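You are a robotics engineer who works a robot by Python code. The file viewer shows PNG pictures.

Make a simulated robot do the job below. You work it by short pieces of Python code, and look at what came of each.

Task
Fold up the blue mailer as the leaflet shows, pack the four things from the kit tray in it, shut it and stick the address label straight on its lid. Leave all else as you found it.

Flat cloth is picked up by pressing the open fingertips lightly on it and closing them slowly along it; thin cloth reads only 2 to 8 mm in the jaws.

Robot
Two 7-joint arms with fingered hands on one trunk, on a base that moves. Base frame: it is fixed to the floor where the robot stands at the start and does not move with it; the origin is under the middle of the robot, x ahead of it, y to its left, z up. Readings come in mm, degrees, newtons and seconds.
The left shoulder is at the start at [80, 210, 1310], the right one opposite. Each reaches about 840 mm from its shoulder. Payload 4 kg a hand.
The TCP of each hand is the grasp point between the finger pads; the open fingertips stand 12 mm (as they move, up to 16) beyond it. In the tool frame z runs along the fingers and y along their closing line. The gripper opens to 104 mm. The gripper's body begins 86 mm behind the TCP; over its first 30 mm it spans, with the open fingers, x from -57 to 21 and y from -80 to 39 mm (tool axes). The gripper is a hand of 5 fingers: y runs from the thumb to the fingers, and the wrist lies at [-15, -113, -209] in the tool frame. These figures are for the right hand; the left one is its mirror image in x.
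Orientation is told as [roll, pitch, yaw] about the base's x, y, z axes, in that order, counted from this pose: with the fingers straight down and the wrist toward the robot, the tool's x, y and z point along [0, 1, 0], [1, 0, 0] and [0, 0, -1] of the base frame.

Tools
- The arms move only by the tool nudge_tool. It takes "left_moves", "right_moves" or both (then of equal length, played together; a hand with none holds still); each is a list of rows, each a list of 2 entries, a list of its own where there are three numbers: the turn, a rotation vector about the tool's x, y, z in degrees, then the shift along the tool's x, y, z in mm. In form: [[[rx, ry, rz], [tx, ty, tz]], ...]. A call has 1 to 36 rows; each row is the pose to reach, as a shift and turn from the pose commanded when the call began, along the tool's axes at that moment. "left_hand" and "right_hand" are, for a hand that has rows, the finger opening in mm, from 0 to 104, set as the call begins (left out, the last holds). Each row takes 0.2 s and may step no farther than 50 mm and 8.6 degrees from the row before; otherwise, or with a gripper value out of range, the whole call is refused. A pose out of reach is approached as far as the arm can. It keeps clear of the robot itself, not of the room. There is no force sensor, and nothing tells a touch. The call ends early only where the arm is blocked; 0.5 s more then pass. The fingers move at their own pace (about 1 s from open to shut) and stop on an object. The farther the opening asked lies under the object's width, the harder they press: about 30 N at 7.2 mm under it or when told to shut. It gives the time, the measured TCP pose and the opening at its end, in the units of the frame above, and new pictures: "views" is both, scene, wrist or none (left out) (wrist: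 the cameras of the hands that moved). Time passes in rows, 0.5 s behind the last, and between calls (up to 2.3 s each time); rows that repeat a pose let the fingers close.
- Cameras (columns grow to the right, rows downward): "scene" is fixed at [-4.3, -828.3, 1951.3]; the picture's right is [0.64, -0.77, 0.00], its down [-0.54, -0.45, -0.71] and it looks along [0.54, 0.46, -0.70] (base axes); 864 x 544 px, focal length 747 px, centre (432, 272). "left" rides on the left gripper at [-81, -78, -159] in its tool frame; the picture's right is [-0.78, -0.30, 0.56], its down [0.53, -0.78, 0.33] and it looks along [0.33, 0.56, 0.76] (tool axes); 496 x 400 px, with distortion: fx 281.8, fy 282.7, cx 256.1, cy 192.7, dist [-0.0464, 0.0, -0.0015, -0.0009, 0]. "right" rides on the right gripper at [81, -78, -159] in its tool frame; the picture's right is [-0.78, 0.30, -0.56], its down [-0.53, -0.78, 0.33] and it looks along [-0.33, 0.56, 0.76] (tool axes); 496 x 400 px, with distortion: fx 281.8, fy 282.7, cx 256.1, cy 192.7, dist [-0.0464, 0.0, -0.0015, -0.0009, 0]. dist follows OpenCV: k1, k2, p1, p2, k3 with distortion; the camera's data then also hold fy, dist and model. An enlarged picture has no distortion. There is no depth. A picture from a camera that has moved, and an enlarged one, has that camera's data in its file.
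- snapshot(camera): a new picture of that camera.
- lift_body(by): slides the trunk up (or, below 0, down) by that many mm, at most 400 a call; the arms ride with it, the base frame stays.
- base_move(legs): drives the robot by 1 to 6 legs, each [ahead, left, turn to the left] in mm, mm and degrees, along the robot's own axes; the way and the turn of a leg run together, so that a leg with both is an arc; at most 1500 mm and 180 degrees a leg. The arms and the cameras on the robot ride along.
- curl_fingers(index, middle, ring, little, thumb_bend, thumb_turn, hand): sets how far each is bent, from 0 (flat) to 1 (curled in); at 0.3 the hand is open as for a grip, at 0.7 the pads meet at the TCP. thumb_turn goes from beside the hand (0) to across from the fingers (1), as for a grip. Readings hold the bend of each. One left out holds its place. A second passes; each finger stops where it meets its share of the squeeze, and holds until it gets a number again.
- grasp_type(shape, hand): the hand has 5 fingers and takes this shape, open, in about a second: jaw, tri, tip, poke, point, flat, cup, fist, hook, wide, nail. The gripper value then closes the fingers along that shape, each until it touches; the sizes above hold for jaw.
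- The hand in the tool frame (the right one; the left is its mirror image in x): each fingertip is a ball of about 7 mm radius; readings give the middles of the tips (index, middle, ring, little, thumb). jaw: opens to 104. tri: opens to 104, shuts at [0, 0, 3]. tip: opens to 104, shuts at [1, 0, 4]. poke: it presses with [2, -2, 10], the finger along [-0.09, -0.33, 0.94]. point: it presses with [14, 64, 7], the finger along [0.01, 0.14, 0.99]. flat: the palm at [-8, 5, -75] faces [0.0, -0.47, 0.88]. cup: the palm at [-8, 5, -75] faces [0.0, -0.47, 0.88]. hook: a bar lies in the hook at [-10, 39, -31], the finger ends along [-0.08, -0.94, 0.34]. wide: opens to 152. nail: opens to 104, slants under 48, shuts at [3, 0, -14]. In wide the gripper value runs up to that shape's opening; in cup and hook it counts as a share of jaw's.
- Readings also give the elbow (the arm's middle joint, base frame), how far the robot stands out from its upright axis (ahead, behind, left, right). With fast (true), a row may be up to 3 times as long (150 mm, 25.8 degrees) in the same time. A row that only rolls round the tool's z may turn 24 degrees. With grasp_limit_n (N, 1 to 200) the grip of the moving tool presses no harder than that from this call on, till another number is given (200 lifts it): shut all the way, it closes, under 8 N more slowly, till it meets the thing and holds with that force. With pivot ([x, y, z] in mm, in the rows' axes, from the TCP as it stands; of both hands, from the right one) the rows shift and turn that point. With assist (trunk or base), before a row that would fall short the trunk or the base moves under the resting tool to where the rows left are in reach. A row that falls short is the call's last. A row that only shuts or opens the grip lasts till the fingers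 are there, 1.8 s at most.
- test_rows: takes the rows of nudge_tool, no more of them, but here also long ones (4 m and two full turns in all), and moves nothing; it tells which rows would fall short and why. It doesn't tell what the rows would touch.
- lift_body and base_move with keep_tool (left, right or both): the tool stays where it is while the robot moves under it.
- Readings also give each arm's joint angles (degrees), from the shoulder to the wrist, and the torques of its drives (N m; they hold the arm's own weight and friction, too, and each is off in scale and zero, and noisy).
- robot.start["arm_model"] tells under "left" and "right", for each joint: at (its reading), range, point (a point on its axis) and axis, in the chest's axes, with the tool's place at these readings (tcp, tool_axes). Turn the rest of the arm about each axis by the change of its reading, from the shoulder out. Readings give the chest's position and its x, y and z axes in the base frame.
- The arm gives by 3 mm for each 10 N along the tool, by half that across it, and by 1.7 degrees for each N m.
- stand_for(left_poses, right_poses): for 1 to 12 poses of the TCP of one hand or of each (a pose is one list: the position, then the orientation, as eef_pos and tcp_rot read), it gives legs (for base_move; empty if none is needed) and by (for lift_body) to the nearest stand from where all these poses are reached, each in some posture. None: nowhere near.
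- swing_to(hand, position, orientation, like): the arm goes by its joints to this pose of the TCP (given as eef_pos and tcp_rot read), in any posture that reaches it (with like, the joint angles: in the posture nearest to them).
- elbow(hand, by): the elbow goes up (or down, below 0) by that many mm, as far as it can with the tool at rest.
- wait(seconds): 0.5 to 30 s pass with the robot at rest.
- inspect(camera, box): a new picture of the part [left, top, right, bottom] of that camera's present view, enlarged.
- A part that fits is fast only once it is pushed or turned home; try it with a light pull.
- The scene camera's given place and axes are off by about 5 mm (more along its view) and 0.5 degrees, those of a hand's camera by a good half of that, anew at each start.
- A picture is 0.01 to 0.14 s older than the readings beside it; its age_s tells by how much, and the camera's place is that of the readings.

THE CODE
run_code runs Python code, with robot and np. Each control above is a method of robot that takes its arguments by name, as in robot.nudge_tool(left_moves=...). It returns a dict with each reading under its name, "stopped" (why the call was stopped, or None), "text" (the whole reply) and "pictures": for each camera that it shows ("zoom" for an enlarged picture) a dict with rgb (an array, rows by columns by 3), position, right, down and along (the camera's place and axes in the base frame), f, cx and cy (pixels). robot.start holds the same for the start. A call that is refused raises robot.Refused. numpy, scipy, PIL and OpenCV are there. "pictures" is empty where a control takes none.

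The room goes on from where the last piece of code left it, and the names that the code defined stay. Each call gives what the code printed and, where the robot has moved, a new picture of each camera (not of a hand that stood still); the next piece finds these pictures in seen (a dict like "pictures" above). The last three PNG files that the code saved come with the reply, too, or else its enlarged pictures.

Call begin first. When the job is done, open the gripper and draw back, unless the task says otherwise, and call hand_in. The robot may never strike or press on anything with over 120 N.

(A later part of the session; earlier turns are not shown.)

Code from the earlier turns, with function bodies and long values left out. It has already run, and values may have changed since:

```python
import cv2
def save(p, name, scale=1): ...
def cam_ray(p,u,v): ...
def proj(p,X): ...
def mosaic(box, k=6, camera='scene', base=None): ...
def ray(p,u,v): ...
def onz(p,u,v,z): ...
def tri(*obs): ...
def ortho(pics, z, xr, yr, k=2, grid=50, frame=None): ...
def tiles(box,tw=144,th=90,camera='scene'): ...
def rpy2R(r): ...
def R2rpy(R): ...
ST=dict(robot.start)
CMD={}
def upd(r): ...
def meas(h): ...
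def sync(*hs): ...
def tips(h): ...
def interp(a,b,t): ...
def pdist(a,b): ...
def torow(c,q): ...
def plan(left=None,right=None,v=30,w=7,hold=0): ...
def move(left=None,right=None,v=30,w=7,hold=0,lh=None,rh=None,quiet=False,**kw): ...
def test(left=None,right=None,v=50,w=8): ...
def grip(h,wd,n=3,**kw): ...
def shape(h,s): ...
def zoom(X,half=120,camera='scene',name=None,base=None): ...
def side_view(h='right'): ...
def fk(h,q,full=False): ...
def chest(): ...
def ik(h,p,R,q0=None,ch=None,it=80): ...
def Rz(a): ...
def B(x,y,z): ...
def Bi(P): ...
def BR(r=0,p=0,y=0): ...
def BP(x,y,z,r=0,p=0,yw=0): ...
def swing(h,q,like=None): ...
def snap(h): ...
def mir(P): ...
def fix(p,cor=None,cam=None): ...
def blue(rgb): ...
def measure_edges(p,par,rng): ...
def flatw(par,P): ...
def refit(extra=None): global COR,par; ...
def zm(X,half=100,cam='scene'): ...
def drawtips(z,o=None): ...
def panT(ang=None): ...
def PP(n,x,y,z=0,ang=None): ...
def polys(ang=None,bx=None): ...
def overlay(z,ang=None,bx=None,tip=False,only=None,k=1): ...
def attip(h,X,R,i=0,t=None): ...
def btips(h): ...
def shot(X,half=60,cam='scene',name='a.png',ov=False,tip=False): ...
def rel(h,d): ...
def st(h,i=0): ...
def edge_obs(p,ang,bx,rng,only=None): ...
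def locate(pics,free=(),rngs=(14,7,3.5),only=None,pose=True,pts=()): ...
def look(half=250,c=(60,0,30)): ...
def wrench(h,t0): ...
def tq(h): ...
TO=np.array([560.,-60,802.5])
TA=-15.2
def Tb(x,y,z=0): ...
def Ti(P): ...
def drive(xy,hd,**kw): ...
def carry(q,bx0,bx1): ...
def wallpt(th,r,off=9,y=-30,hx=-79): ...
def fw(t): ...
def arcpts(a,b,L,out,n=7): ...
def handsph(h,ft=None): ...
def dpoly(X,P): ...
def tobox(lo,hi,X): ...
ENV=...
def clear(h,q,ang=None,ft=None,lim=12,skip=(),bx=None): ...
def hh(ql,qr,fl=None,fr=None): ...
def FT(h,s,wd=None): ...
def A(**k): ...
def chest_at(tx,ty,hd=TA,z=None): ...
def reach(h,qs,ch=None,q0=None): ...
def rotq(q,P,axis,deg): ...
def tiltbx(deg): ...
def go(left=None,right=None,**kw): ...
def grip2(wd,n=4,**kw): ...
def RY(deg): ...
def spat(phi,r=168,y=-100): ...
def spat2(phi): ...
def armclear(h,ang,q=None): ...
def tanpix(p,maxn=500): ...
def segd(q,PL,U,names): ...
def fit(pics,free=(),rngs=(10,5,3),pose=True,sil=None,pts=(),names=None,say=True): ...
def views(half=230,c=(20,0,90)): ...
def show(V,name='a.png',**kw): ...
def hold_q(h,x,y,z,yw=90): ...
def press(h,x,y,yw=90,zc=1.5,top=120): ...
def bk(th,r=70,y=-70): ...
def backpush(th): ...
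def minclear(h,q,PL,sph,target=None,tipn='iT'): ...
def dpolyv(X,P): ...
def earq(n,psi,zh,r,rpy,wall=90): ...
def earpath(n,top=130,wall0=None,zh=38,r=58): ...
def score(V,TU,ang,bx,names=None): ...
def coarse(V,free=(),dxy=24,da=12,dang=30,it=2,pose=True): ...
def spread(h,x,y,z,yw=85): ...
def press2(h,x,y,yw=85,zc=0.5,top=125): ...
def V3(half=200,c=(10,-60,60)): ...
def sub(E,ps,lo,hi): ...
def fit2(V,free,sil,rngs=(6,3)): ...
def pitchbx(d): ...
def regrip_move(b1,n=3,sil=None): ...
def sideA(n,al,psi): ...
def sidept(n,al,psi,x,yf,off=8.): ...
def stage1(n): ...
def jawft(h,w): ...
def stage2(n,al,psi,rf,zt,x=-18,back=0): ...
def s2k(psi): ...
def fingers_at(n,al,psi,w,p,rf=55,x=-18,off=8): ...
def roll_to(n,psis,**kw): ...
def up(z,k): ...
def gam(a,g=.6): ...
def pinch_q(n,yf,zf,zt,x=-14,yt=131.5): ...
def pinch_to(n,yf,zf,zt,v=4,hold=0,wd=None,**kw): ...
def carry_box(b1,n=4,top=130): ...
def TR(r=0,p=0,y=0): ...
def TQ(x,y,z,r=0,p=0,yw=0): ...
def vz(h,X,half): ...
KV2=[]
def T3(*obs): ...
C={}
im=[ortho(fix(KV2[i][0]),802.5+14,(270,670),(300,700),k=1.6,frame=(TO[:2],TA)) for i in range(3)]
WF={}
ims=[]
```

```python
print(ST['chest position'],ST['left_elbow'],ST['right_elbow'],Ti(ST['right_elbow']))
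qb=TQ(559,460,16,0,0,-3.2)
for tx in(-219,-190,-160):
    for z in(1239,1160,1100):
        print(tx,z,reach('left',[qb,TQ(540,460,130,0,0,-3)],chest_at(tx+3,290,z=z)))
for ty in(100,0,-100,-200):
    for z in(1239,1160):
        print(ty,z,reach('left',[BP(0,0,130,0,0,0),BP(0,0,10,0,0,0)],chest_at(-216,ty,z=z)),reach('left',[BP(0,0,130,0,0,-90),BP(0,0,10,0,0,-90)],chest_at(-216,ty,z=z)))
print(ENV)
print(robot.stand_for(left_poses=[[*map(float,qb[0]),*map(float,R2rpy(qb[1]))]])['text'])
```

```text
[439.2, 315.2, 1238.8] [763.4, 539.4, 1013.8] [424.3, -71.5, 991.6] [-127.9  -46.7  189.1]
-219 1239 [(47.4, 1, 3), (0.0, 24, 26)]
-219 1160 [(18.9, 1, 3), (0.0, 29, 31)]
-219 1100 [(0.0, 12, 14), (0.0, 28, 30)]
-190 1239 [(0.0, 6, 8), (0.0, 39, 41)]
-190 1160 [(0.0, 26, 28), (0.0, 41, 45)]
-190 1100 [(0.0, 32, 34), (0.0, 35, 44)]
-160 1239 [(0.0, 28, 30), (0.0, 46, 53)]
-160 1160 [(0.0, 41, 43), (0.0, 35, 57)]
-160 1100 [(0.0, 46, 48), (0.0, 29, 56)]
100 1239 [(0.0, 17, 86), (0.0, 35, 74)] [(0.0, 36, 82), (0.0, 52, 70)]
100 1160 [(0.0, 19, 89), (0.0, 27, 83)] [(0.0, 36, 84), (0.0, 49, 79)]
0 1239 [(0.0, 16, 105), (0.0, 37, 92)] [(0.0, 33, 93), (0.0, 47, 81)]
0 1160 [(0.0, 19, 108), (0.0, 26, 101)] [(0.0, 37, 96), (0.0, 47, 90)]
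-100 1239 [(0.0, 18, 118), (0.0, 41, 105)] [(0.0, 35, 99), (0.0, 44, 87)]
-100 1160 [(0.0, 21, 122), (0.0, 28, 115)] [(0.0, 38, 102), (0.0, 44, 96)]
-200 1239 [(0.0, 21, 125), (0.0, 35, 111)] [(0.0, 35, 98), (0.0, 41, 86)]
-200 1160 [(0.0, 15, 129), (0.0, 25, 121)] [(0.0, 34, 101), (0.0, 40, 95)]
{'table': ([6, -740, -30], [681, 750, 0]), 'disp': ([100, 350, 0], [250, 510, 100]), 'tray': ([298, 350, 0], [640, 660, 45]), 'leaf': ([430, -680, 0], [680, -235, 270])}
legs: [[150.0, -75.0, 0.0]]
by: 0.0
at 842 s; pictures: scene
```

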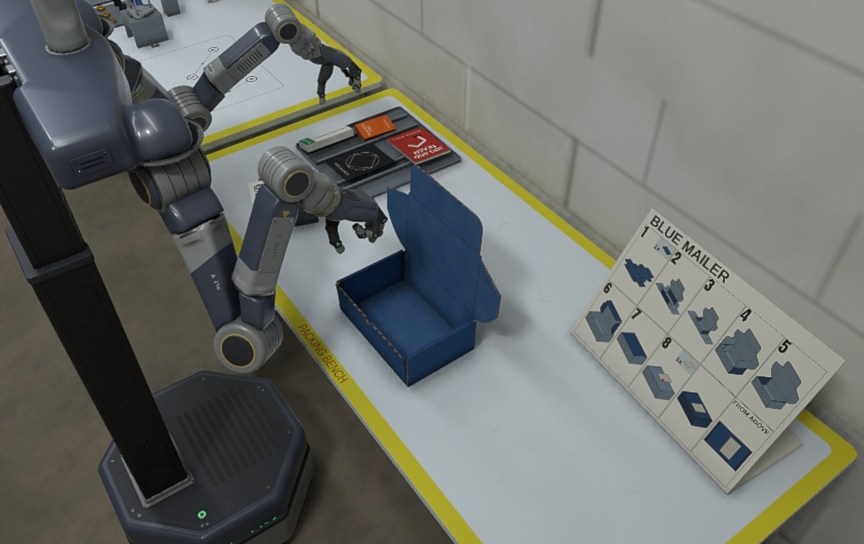

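```python
print(reach('right',[TQ(60,-150,220),TQ(-100,-250,110,0,0,-10)]))
go(right=[TQ(60,-150,220),TQ(-100,-250,110,0,-15,-10)],v=40)
r_=snap('right');save(gam(up(r_,2)),'a.png')
```

```text
[(0.0, 4, 113), (0.0, 1, 91)]
right at [ 395.2 -281.8  909.8] err [-2.8 -6.8 -2.7] rot err 0.3 grip 45.6 q [ 100.   26.   12.   85.   50. -113.  -81.]
at 845 s; pictures: scene, right, a.png
```

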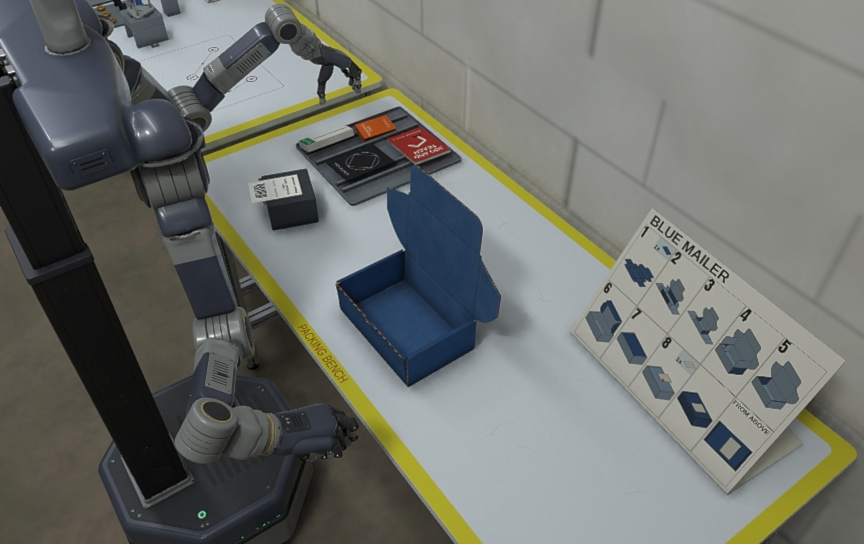

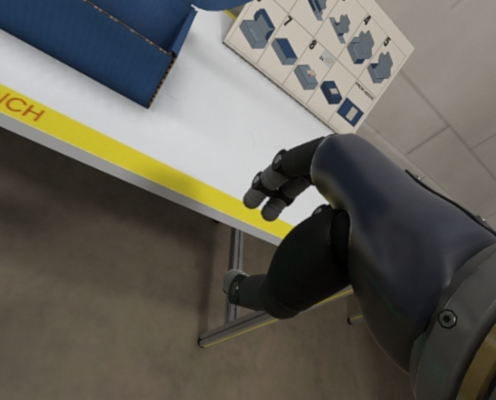

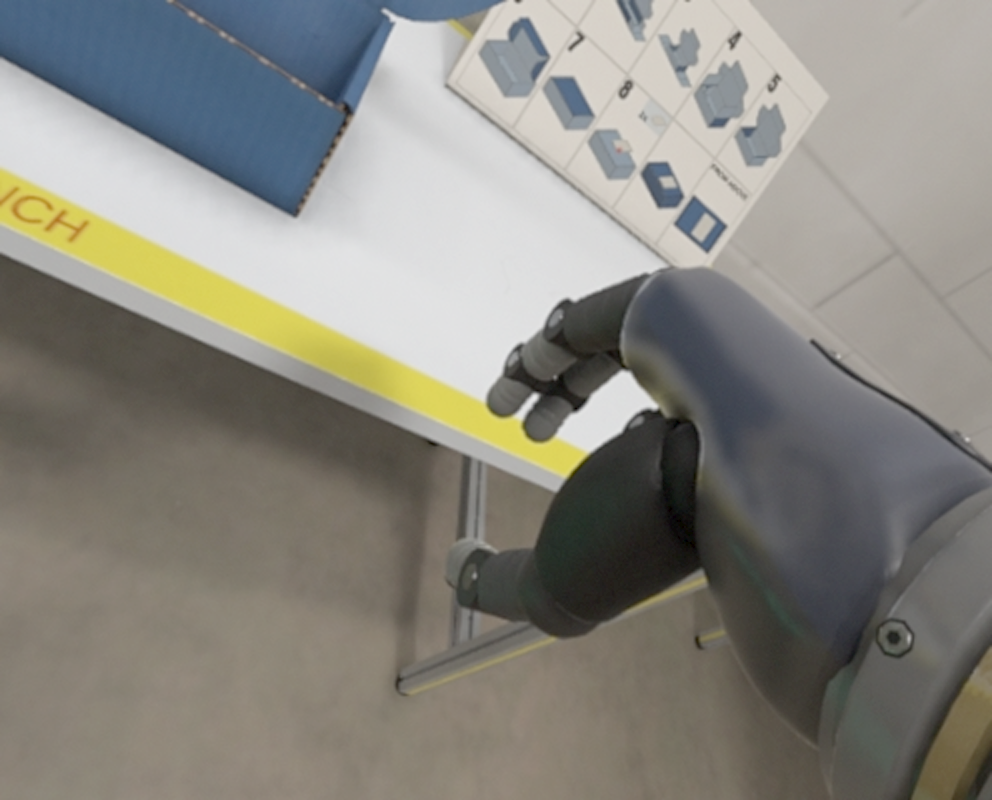

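```python
print(reach('right',[TQ(-20,-300,240,0,0,-50)]))
go(right=TQ(-20,-300,240,0,0,-50),left=TQ(400,520,190,0,0,0),v=40)
drive(Tb(-150,280)[:2],TA)
upd(robot.lift_body(by=-50));sync()
print(ST['chest position'],Ti(meas('right')[0]),Ti(ST['right_elbow']))
def ttips(h): return np.round(Ti(tips(h)),1)
def servo(h,q,n=2,v=6,tol=.8):
    # bring the measured pose onto q by offsetting the command
    for i in range(n):
        e=q[0]-meas(h)[0]
        if np.abs(e).max()<tol: break
        move(**{h:(CMD[h][0]+e,q[1])},v=v,quiet=True)
    return np.round(q[0]-meas(h)[0],1)
grip('left',112,4)
q=TQ(558.5,462,50,0,0,-3.2)
go(left=[TQ(558.5,462,120,0,0,-3.2),q],v=30);print(servo('left',q),ttips('left'))
z=zm(Tb(560,460,20),90,'left');save(z,'a.png',2);z2=zm(Tb(560,460,20),80);save(z2,'b.png')
```

```text
[(0.0, 6, 102)]
left at [1082.   336.2  990.6] err [-0.3 -0.7 -1.9] rot err 0.3 grip 79.9 q [ 19.  47. -31.  83.  16. -87.  15.]
right at [ 462.7 -344.  1043. ] err [0.7 0.3 0.5] rot err 0.2 grip 45.6 q [  82.   41.    4.  103.   19. -111.  -23.]
robot [494.0, 253.7, -15.5] [-145.9  285.4]
[491.7, 253.0, 1191.7] [  48.5 -345.6  189.6] [ -45.2 -104.1  147.7]
left at [1222.5  237.3  852.3] err [ 2.4 -2.1 -0.2] rot err 0.2 grip 114.1 q [ 11.  54. -30.  48.  18. -61.   9.]
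[-1.2  1.3 -0.9] [[623.  451.7  51.3]
 [622.3 468.2  48.7]
 [624.5 484.7  52.9]
 [623.6 500.7  73. ]
 [496.5 464.5  52.3]]
at 855 s; pictures: scene, right, left, a.png, b.png
```

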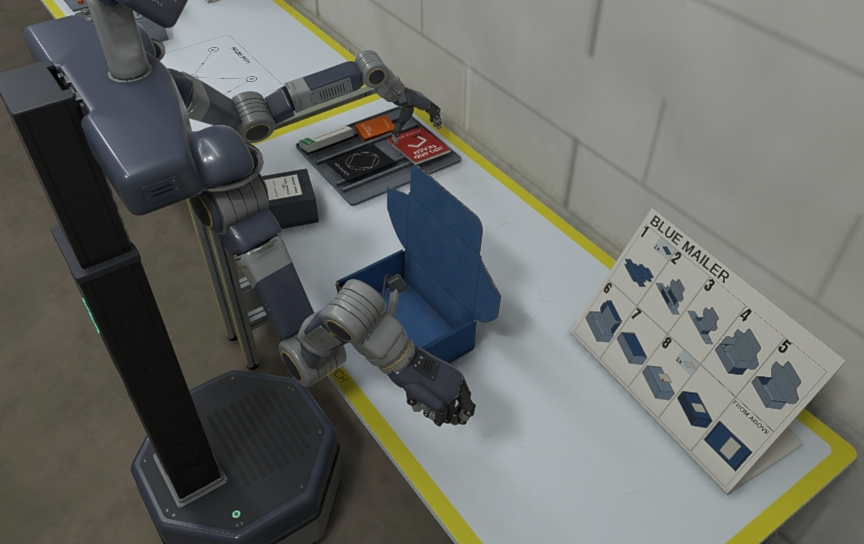

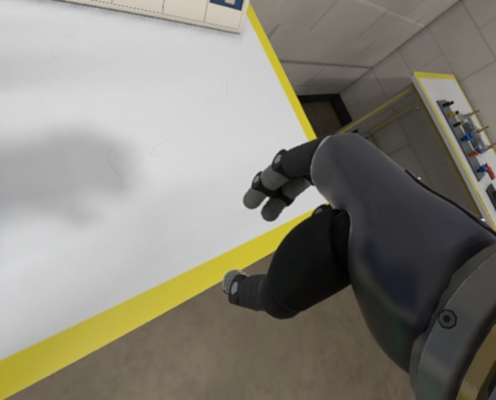

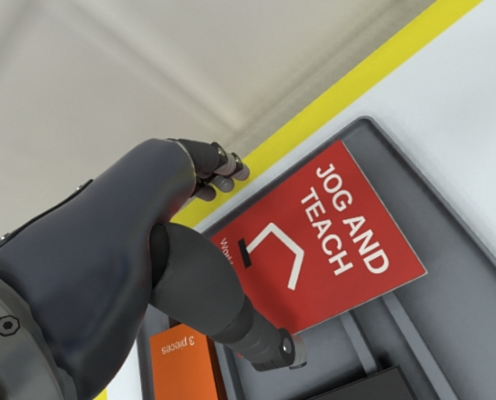

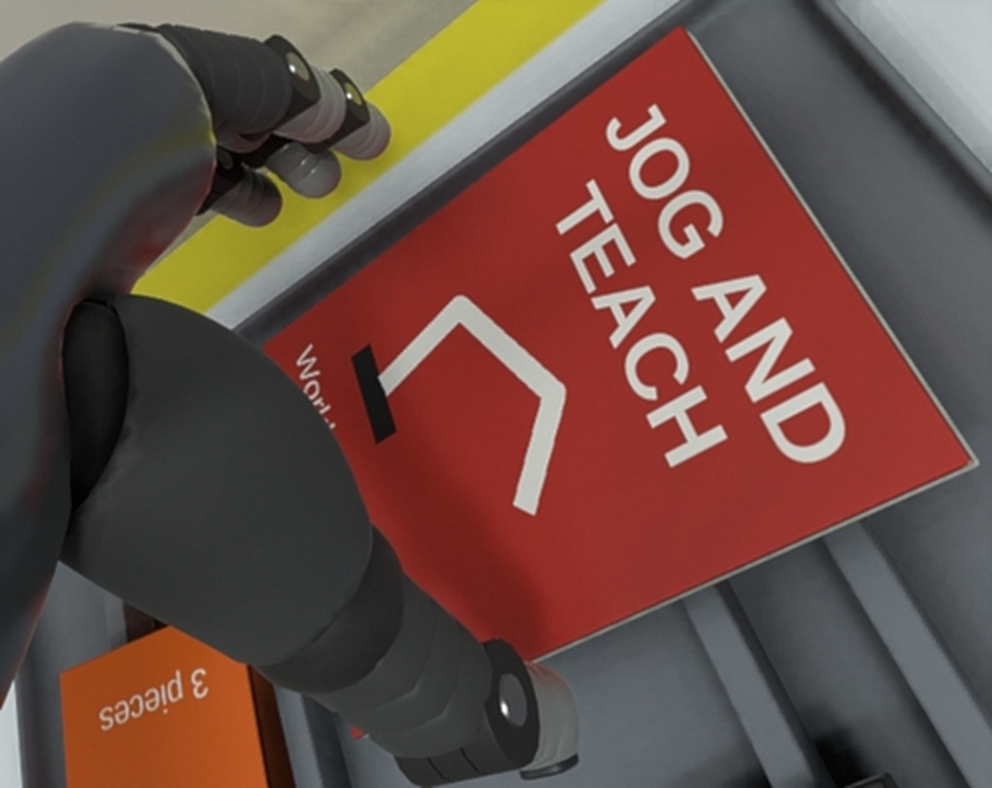

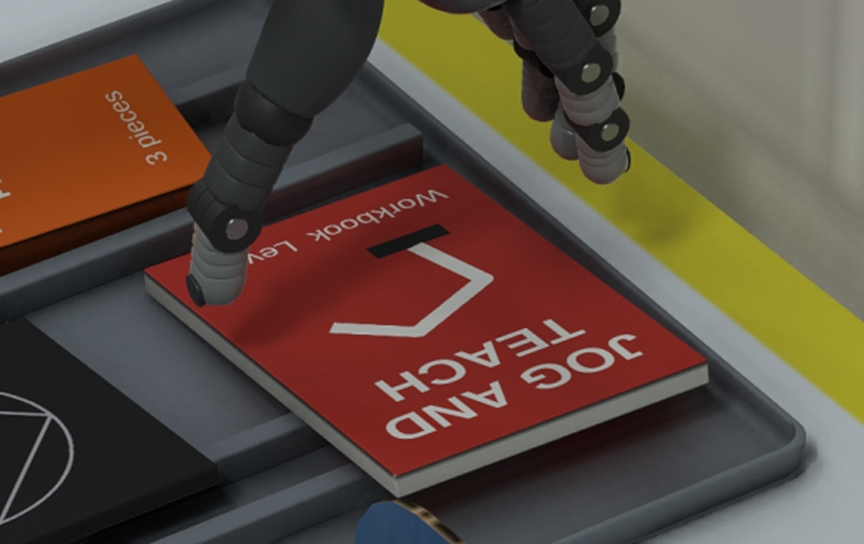

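```python
def oz(p,u,v,zt,k=2): return np.round(Ti(onz(fix(p),(u-(k-1)/2)/k,(v-(k-1)/2)/k,802.5+zt)),1)
print(oz(z,685,27,28.7),oz(z,972,462,28),oz(z,355,737,10.8))
print('rib3',oz(z,683,596,14),oz(z,716,584,14),'rib4',oz(z,822,538,14),oz(z,858,522,14))
print(Ti(ST['left_elbow']))
```

```text
[606.1 378.9  28.7] [503.1 385.5  28. ] [512.2 531.1  10.8]
rib3 [506.8 443.9  14. ] [506.  436.9  14. ] rib4 [504.8 414.8  14. ] [504.5 407.7  14. ]
[160.  548.1 198.8]
at 855 s; pictures: none, as the robot has not moved
```

```python
q=TQ(557.5,464,30,0,0,-3.2);go(left=q,v=10,quiet=True);servo('left',q);t0=tq('left');print(ttips('left').ravel())
move(left=(CMD['left'][0]+[0,0,-13],q[1]),v=4,quiet=True);print(wrench('left',t0),ttips('left').ravel())
z2=zm(Tb(560,460,20),80);save(z2,'b.png')
```

```text
[620.8 453.9  30.4 620.  470.4  27.8 622.3 486.9  32.  621.3 502.9  52.1 494.2 466.7  31.4]
[-1.1 -0.3  0.7] [619.5 454.8  17.8 618.7 471.3  15.2 621.  487.8  19.4 620.  503.8  39.5 493.  467.6  18.8]
at 858 s; pictures: scene, left, b.png
```

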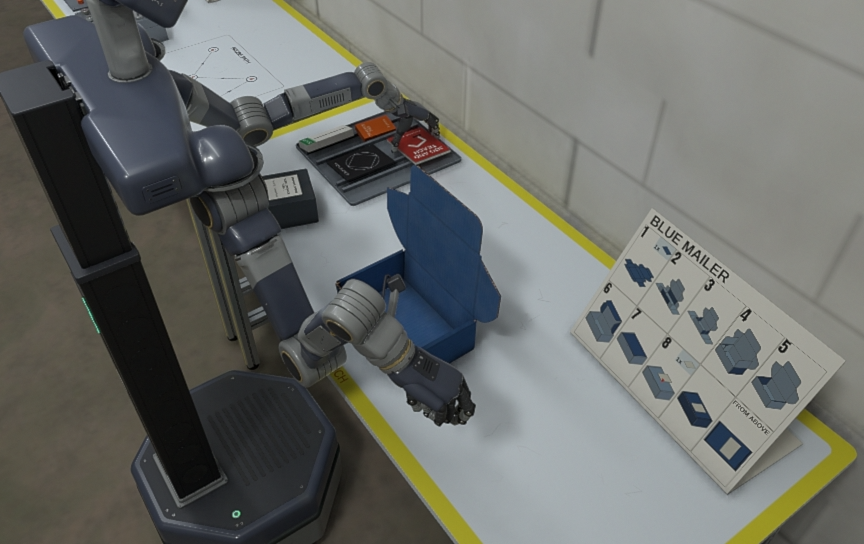

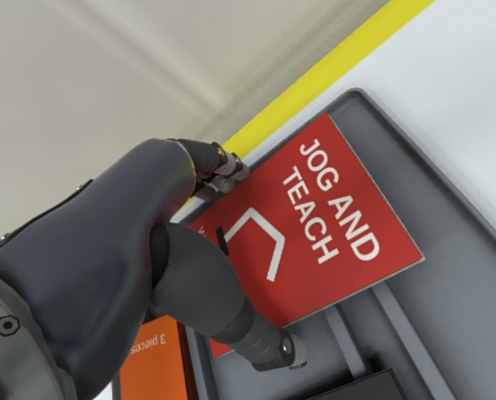

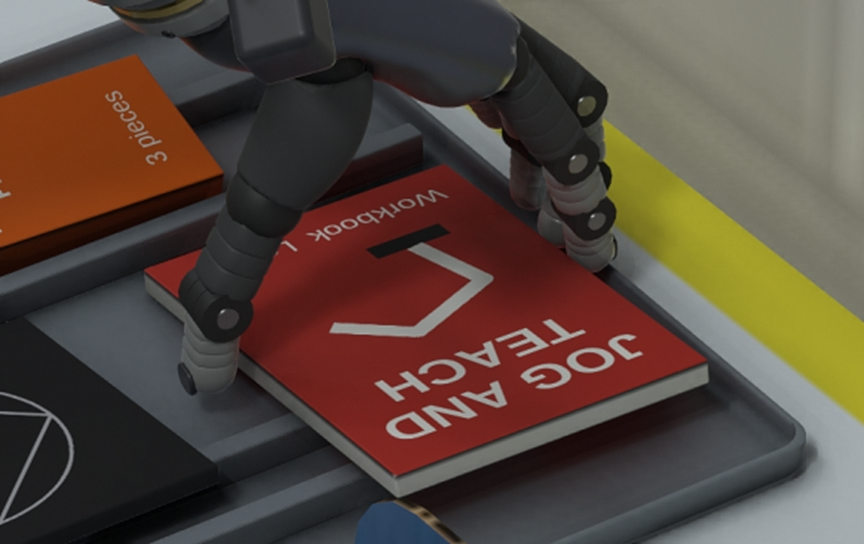

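```python
def trel(h,d,R=None): return (CMD[h][0]+Rz(TA)@np.array(d,float),CMD[h][1] if R is None else R)
move(left=trel('left',[-8,0.4,0]),v=3,quiet=True);print(wrench('left',t0),ttips('left').ravel())
move(left=trel('left',[2.5,-1,-3.5],TR(-6.6,0,-3.2)),v=3,w=3,quiet=True);print(wrench('left',t0),ttips('left').ravel())
z2=zm(Tb(560,460,20),80);save(z2,'b.png')
z=zm(Tb(560,460,20),90,'left');save(z,'a.png',2)
```

```text
[-0.1  0.6  0.9] [612.1 455.7  18.7 611.3 472.2  16.1 613.6 488.7  20.4 612.6 504.7  40.4 485.6 468.5  19.5]
[ 0.2  0.1 -0.3] [613.7 454.3  15.9 613.  470.3  11.4 615.3 487.2  13.8 614.5 505.4  31.9 487.2 467.3  16.4]
at 860 s; pictures: scene, left, b.png, a.png
```

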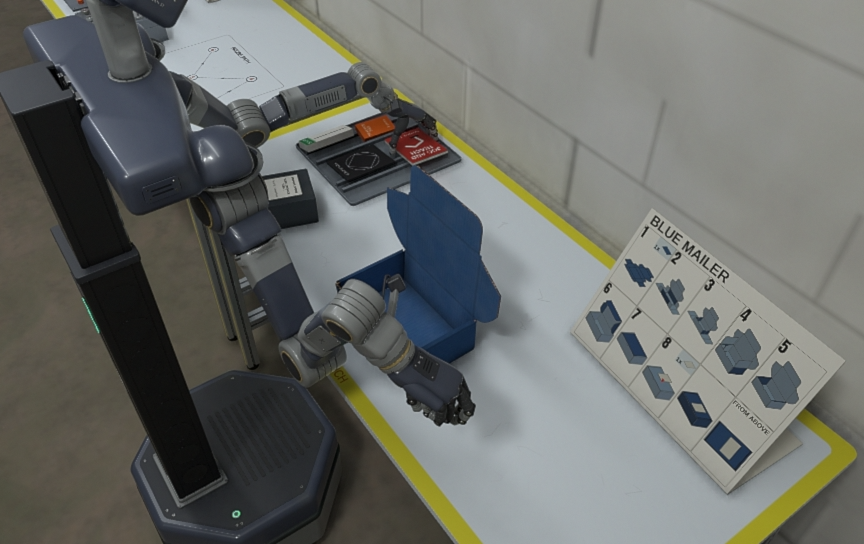

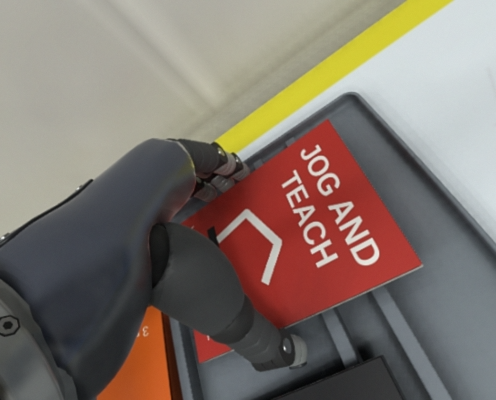

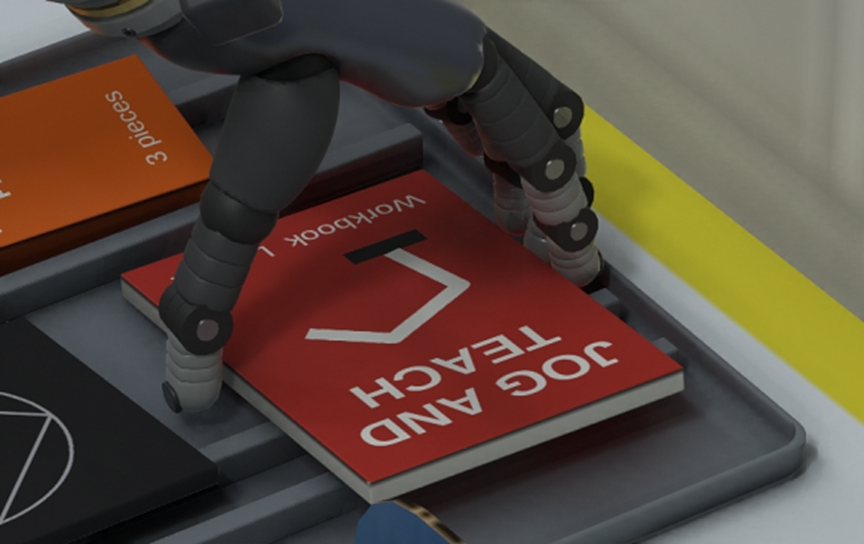

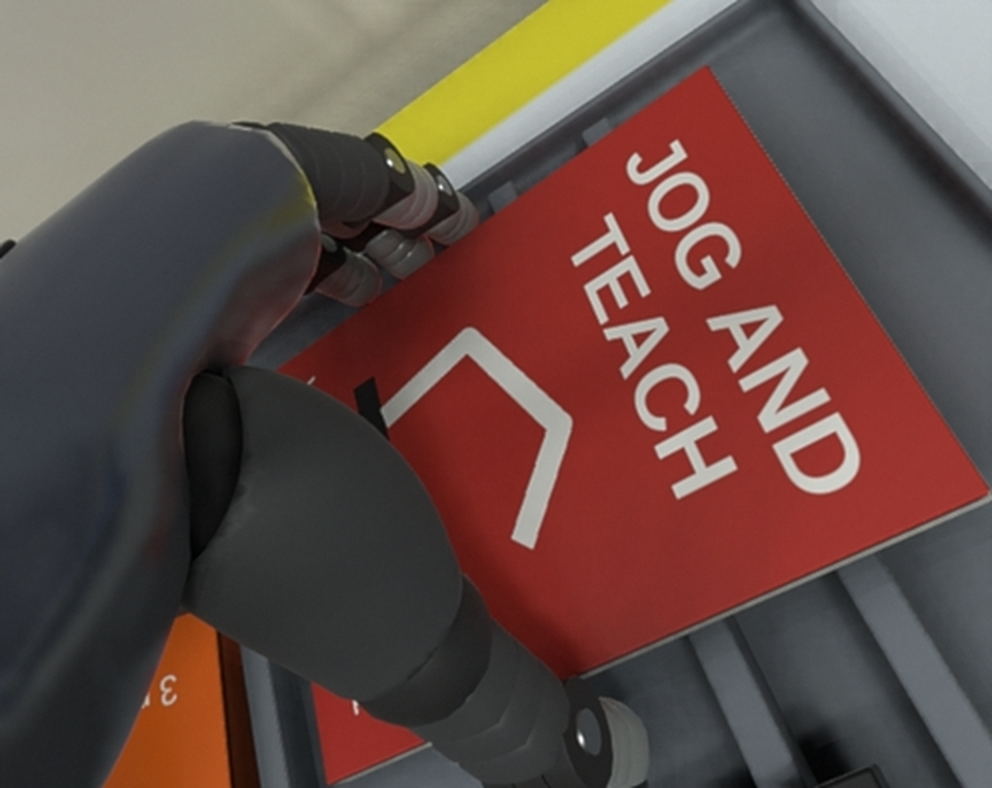

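```python
grip('left',88,6,grasp_limit_n=18);print(ST['left_grip_width'],wrench('left',t0),ttips('left').ravel())
move(left=trel('left',[0,0,25]),v=6,quiet=True);print(ST['left_grip_width'],wrench('left',t0),ttips('left').ravel())
z2=zm(Tb(550,460,40),80);save(z2,'b.png')
```

```text
98.5 [-0.5  0.2  5.3] [609.1 453.4  15.  608.6 470.1  12.  609.3 487.6  14.1 604.1 504.5  27.2 492.8 466.1  16.4]
87.0 [-1.9  0.6  1.2] [600.1 454.   35.6 602.3 471.   35.  604.4 488.1  37.5 605.4 505.4  51.3 503.4 465.7  36.5]
at 863 s; pictures: scene, left, b.png
```

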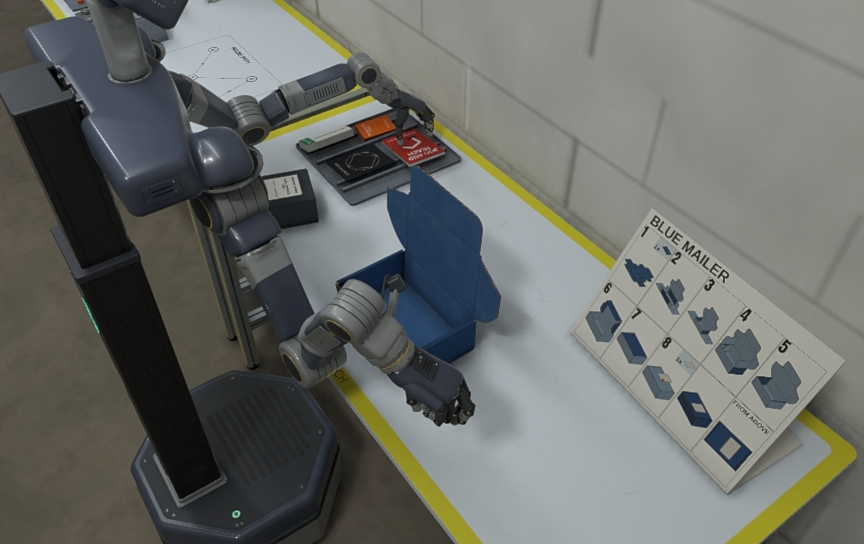

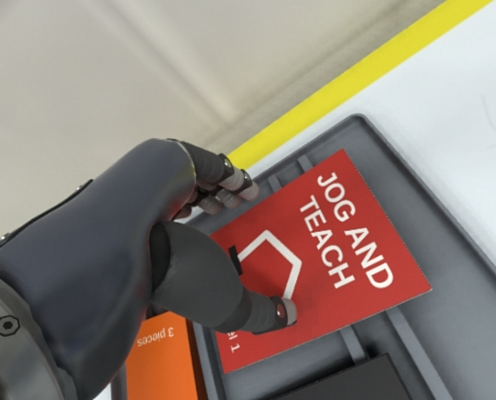

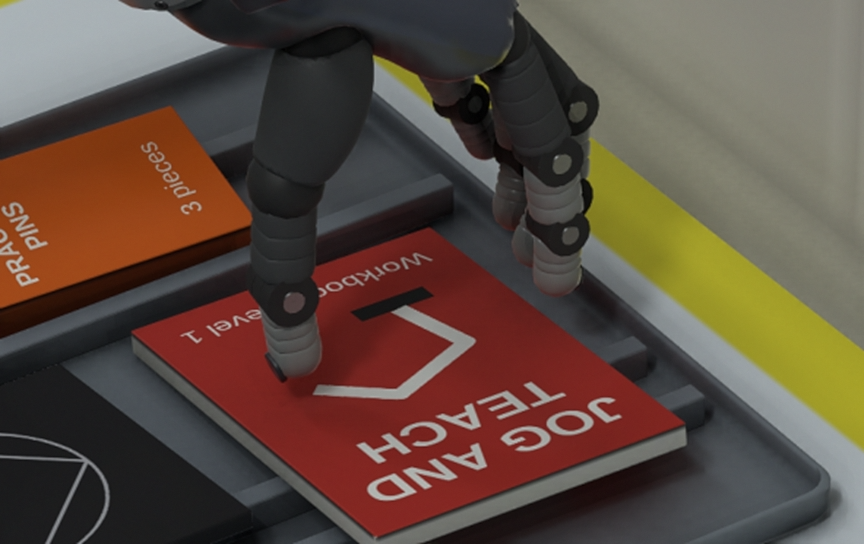

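```python
move(left=TQ(530,460,110,0,0,-3.2),v=20,quiet=True)
ims=[]
def look(lbl):
    p=meas('left')[0];zz=zm(p+[0,0,35],65);im=zz['rgb'][:,120:-120].copy();cv2.putText(im,lbl,(10,30),0,1,(255,0,0),2);ims.append(im)
    print(lbl,np.round(ST['left_fingertips'],0).tolist(),ST['left_bend'],ST['left_grip_width'])
grip('left',104,5,grasp_limit_n=200);look('wide104')
shape('left','jaw');grip('left',104,4);look('jaw104')
upd(robot.curl_fingers(hand='left',thumb_bend=.15));look('tb.15')
upd(robot.curl_fingers(hand='left',thumb_bend=.42,index=.2,middle=.2,ring=.2,little=.2));look('tb.42 f.2')
save(np.vstack([np.hstack(ims[:2]),np.hstack(ims[2:])]),'a.png')
```

```text
wide104 [[-7.0, 58.0, 3.0], [11.0, 59.0, 4.0], [27.0, 59.0, -1.0], [43.0, 57.0, -19.0], [0.0, -59.0, 1.0]] [0.3, 0.3, 0.3, 0.3, 0.33, 0.97] 104.2
jaw104 [[-7.0, 58.0, 3.0], [11.0, 59.0, 4.0], [27.0, 59.0, -1.0], [43.0, 57.0, -19.0], [0.0, -59.0, 1.0]] [0.3, 0.3, 0.3, 0.3, 0.33, 0.97] 103.9
tb.15 [[-7.0, 58.0, 3.0], [11.0, 59.0, 4.0], [27.0, 59.0, -1.0], [43.0, 57.0, -19.0], [1.0, -70.0, -2.0]] [0.3, 0.3, 0.3, 0.3, 0.17, 0.97] 114.5
tb.42 f.2 [[-7.0, 68.0, -3.0], [11.0, 75.0, -0.0], [29.0, 73.0, -5.0], [45.0, 62.0, -22.0], [-3.0, -45.0, 3.0]] [0.22, 0.2, 0.2, 0.23, 0.34, 0.97] 98.9
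at 869 s; pictures: scene, left, a.png
```

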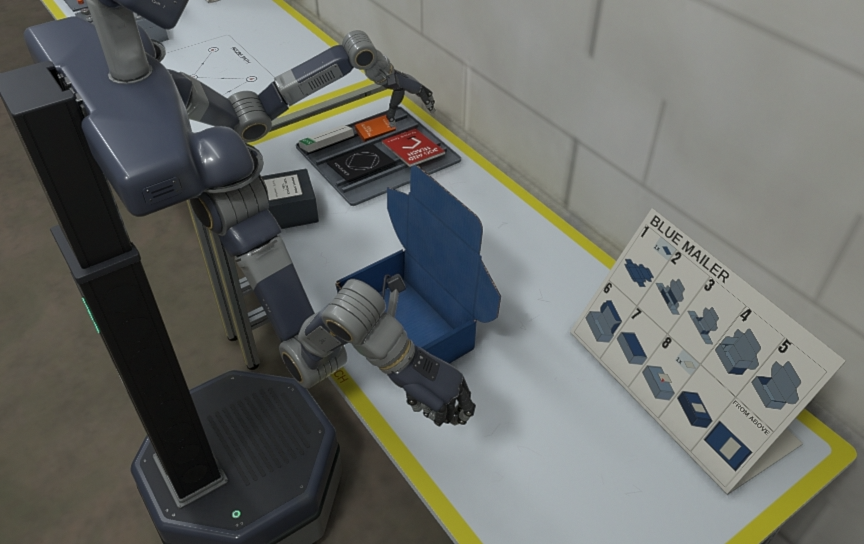

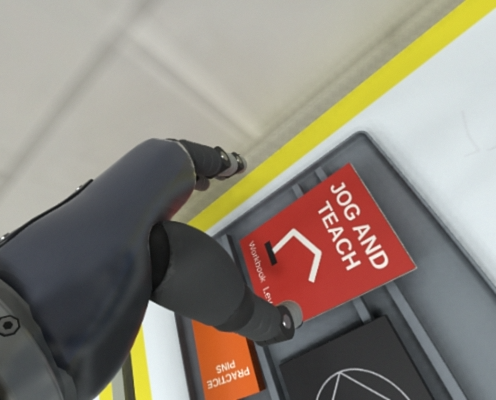

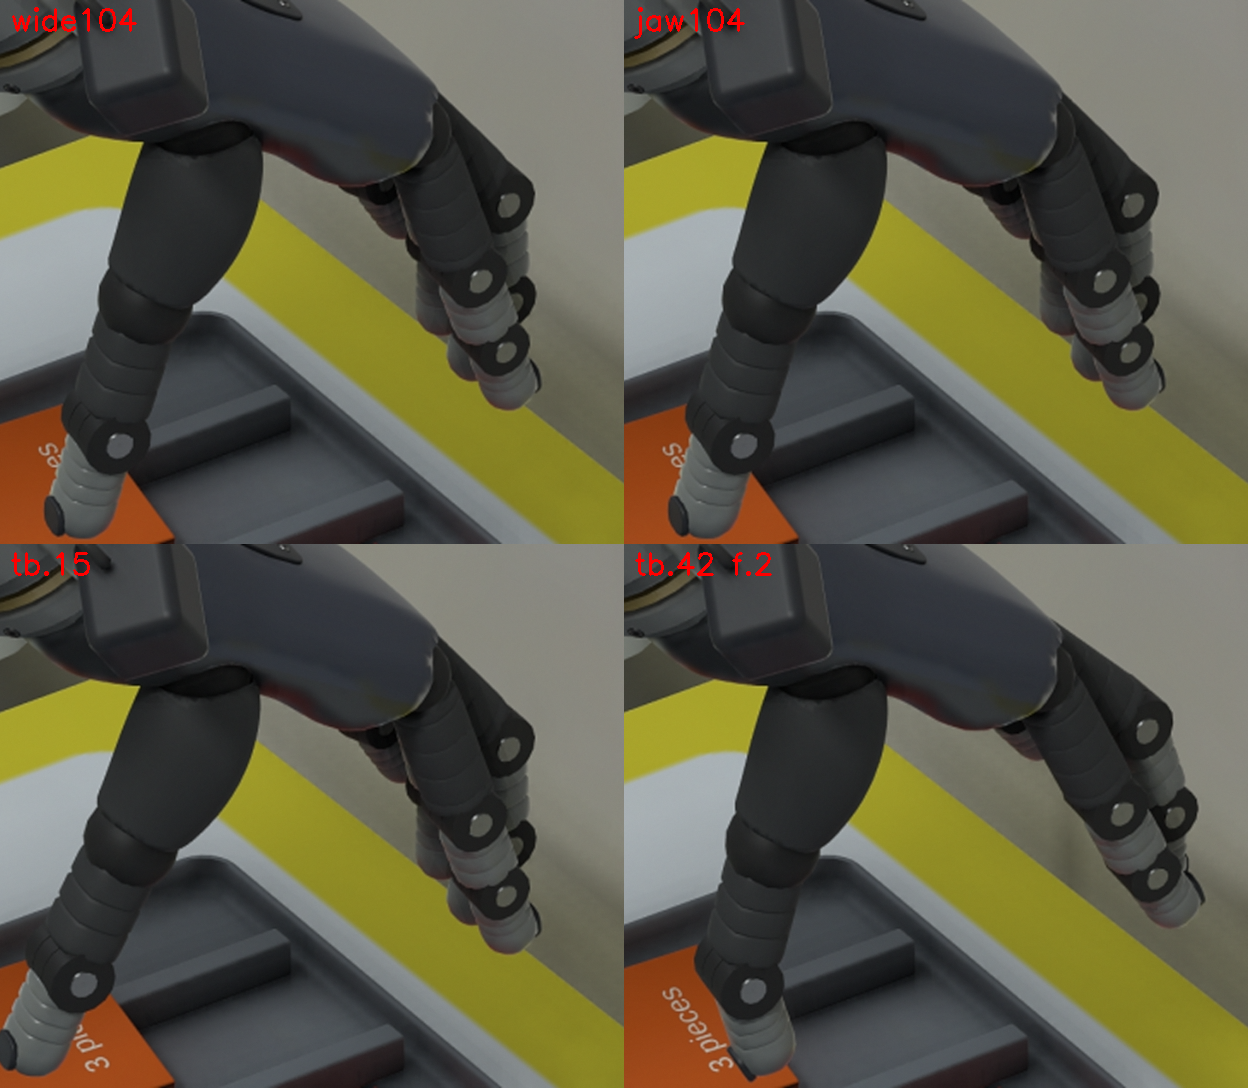

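```python
def quad(p,mask,zs):
    cs,_=cv2.findContours(mask.astype(np.uint8),cv2.RETR_EXTERNAL,cv2.CHAIN_APPROX_NONE);c=max(cs,key=cv2.contourArea);return c[:,0]
z=zm(Tb(550,455,20),100,'left');save(z,'a.png',2)
for wd in(96,88,80):
    grip('left',wd,4);print(wd,np.round(ST['left_fingertips'],0).tolist(),ST['left_bend'])
grip('left',60,4)
q=TQ(545,465,32,-6.6,0,-3.2);go(left=q,v=20,quiet=True);t0=tq('left')
for i in range(6):
    move(left=trel('left',[0,0,-1.5]),v=2,quiet=True);w_=wrench('left',t0);print(w_,ttips('left')[[0,1,2,4]].ravel())
    if w_[2]>5: break
z2=zm(Tb(550,460,20),70);save(z2,'b.png')
```

```text
96 [[-6.0, 50.0, 5.0], [11.0, 55.0, 4.0], [27.0, 55.0, 1.0], [43.0, 53.0, -17.0], [-0.0, -55.0, 3.0]] [0.34, 0.33, 0.33, 0.34, 0.34, 0.97]
88 [[-6.0, 49.0, 6.0], [11.0, 51.0, 4.0], [27.0, 52.0, 0.0], [42.0, 50.0, -15.0], [-0.0, -52.0, 3.0]] [0.35, 0.36, 0.36, 0.38, 0.38, 0.98]
80 [[-7.0, 47.0, 4.0], [11.0, 47.0, 4.0], [27.0, 48.0, -1.0], [42.0, 48.0, -15.0], [-0.0, -48.0, 3.0]] [0.39, 0.4, 0.39, 0.4, 0.39, 0.99]
[-2.3  0.7  0.5] [581.2 457.2  26.4 581.9 474.5  24.1 583.9 490.5  26.6 507.1 467.1  26.6]
[-2.1  0.6  1.4] [581.6 457.1  26.2 582.3 474.3  23.9 584.3 490.4  26.4 507.4 467.   26.3]
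[-1.3  0.5  3.8] [583.6 457.7  26.2 584.3 475.   23.9 586.3 491.1  26.4 509.5 467.5  26. ]
[ 0.4 -0.   4.6] [583.6 457.7  26.1 584.3 475.   23.8 586.3 491.1  26.3 509.4 467.7  25.7]
[-0.3  1.2  6.2] [583.5 457.7  28.  584.5 475.1  25.3 585.5 491.4  26.5 508.8 468.4  27.2]
at 878 s; pictures: scene, left, a.png, b.png
```

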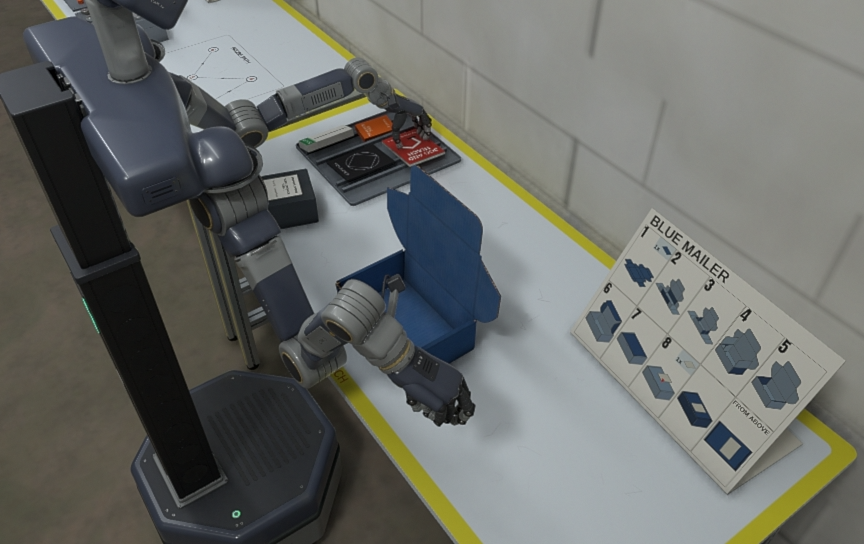

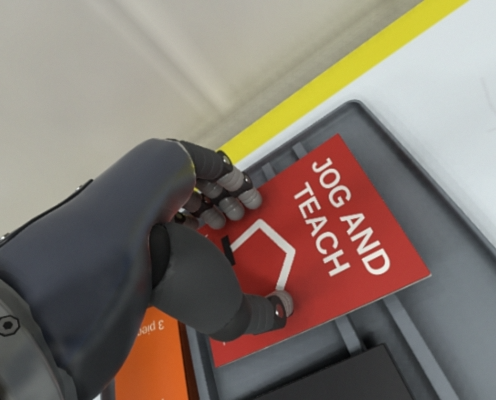

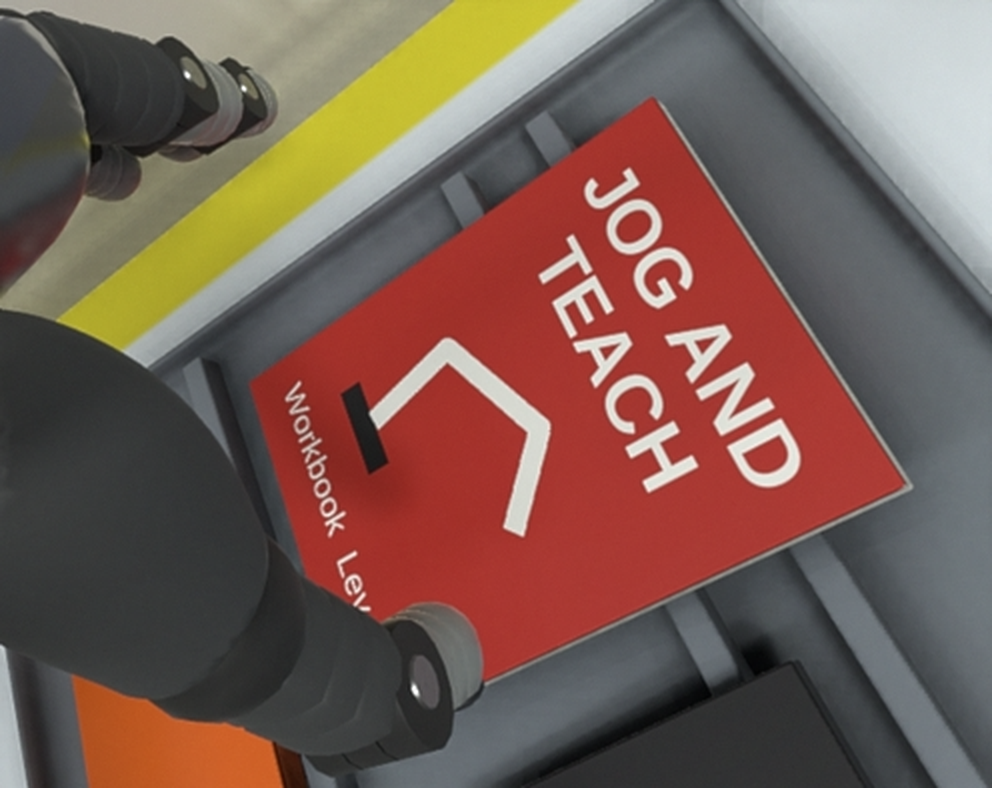

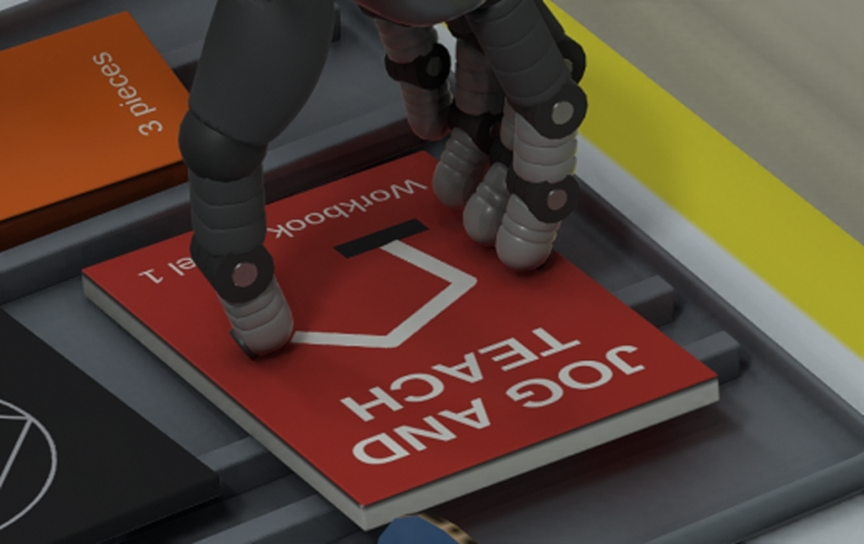

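```python
FR,NR,FL=oz(z,654,97,28.7),oz(z,906,484,28),oz(z,250,383,12.2);print(FR,NR,FL)
cb=(NR+FL)/2;yb=np.degrees(np.arctan2(*(FR-NR)[[1,0]]));print(cb,yb)
move(left=trel('left',[0,0,25]),v=10,quiet=True)
def curl(h,f=None,t=None,**kw):
    a={}
    if f is not None: a.update(index=f,middle=f,ring=f,little=f)
    if t is not None: a['thumb_bend']=t
    a.update(kw);upd(robot.curl_fingers(hand=h,**a));print(np.round(ST[h+'_fingertips'],0).tolist(),ST[h+'_bend'],ST[h+'_grip_width'])
grip('left',104,5)
curl('left',f=.25,t=.3,index=.235)
```

```text
[589.8 380.   28.7] [486.5 386.7  28. ] [599.1 525.3  12.2]
[542.8 456.   20.1] -3.710985250998999
[[-8.0, 68.0, -1.0], [11.0, 68.0, 3.0], [28.0, 67.0, -3.0], [46.0, 62.0, -22.0], [-2.0, -61.0, 1.0]] [0.23, 0.25, 0.25, 0.25, 0.34, 0.97] 113.4
at 886 s; pictures: scene, left
```

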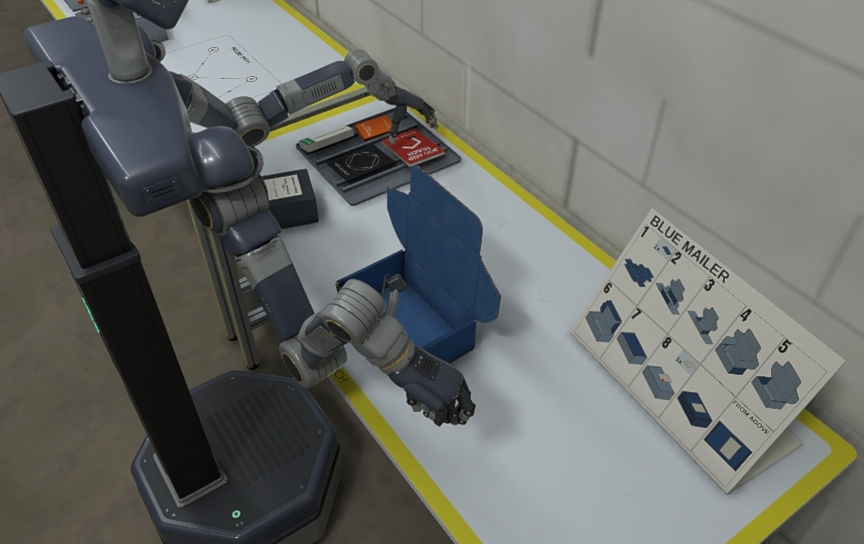

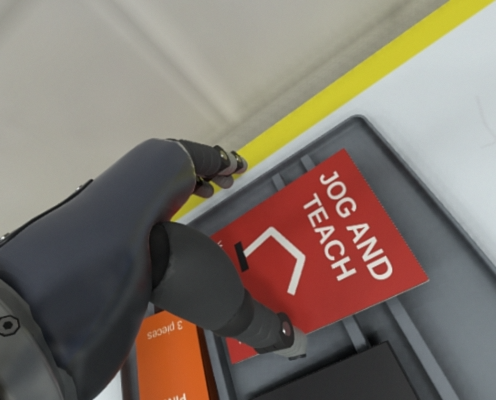

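```python
q=TQ(542.5,463,35,-6.6,0,-3.7);go(left=q,v=15,quiet=True);servo('left',q);t0=tq('left');print(ttips('left').ravel())
move(left=trel('left',[0,0,-14]),v=5,quiet=True);print(wrench('left',t0),ttips('left')[[0,1,2,4]].ravel())
move(left=trel('left',[0,0,-6]),v=3,quiet=True);print(wrench('left',t0),ttips('left')[[0,1,2,4]].ravel())
z2=zm(Tb(545,460,20),70);save(z2,'b.png')
```

```text
[610.2 453.   37.1 611.  471.1  30.9 611.4 488.4  35.4 607.5 508.7  51.8 482.3 467.   34.9]
[ 1.8 -0.1 -0.5] [613.2 451.9  22.6 613.9 470.1  16.4 614.4 487.3  20.8 485.3 466.   20.6]
[ 2.5 -0.3 -0.9] [611.2 450.7  17.2 611.9 468.8  11.  612.3 486.1  15.5 483.7 466.   15.4]
at 890 s; pictures: scene, left, b.png
```

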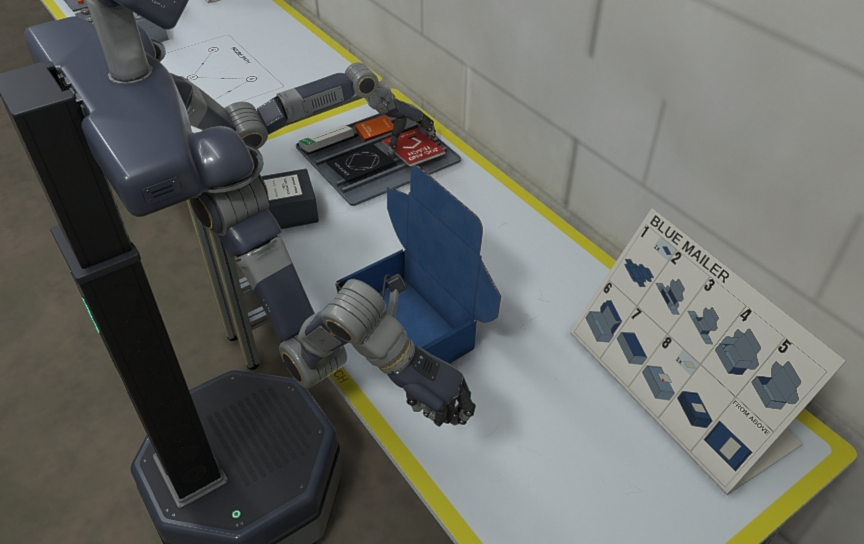

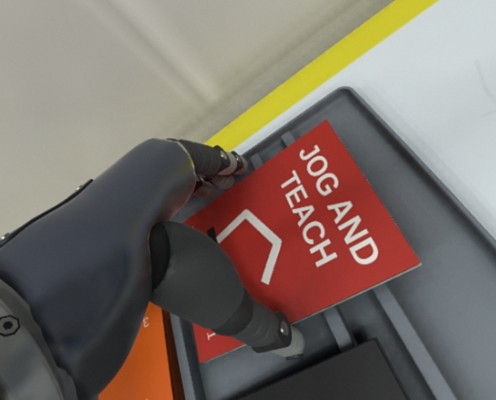

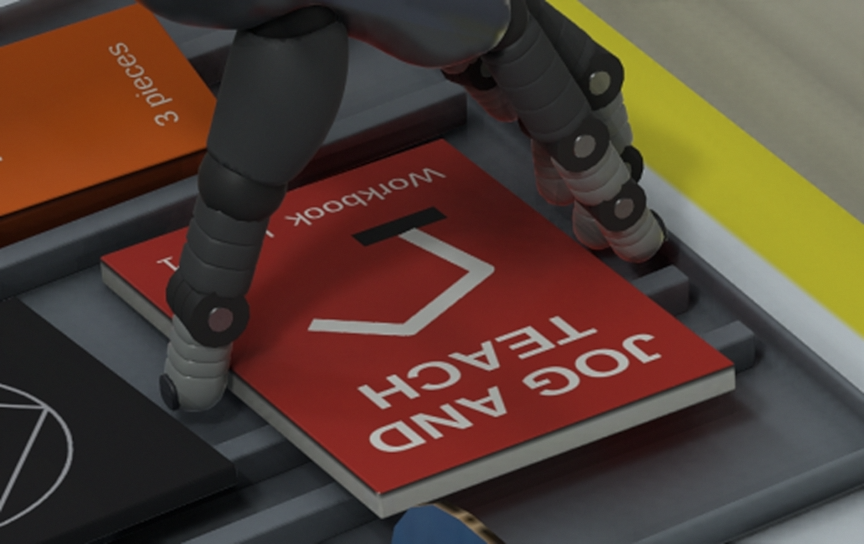

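```python
move(left=trel('left',[0,1.5,-2]),v=3,quiet=True);print(wrench('left',t0),ttips('left')[[0,1,2,4]].ravel())
curl('left',t=.55,index=.285,middle=.285,ring=.29)
print(wrench('left',t0),ttips('left')[[0,1,2,4]].ravel())
z2=zm(Tb(545,460,20),70);save(z2,'b.png')
```

```text
[ 1.7 -0.2 -0.6] [610.2 454.   15.8 611.  472.2   9.6 611.4 489.4  14.1 486.1 469.9  12.7]
[[-7.0, 66.0, 0.0], [11.0, 63.0, 4.0], [28.0, 60.0, -1.0], [46.0, 62.0, -22.0], [-6.0, -53.0, 3.0]] [0.26, 0.28, 0.29, 0.25, 0.38, 0.95] 102.4
[ 3.7 -0.   0.4] [608.6 454.5  15.3 606.9 472.3   9.5 605.4 489.8  13.  490.2 462.7  11.8]
at 892 s; pictures: scene, left, b.png
```

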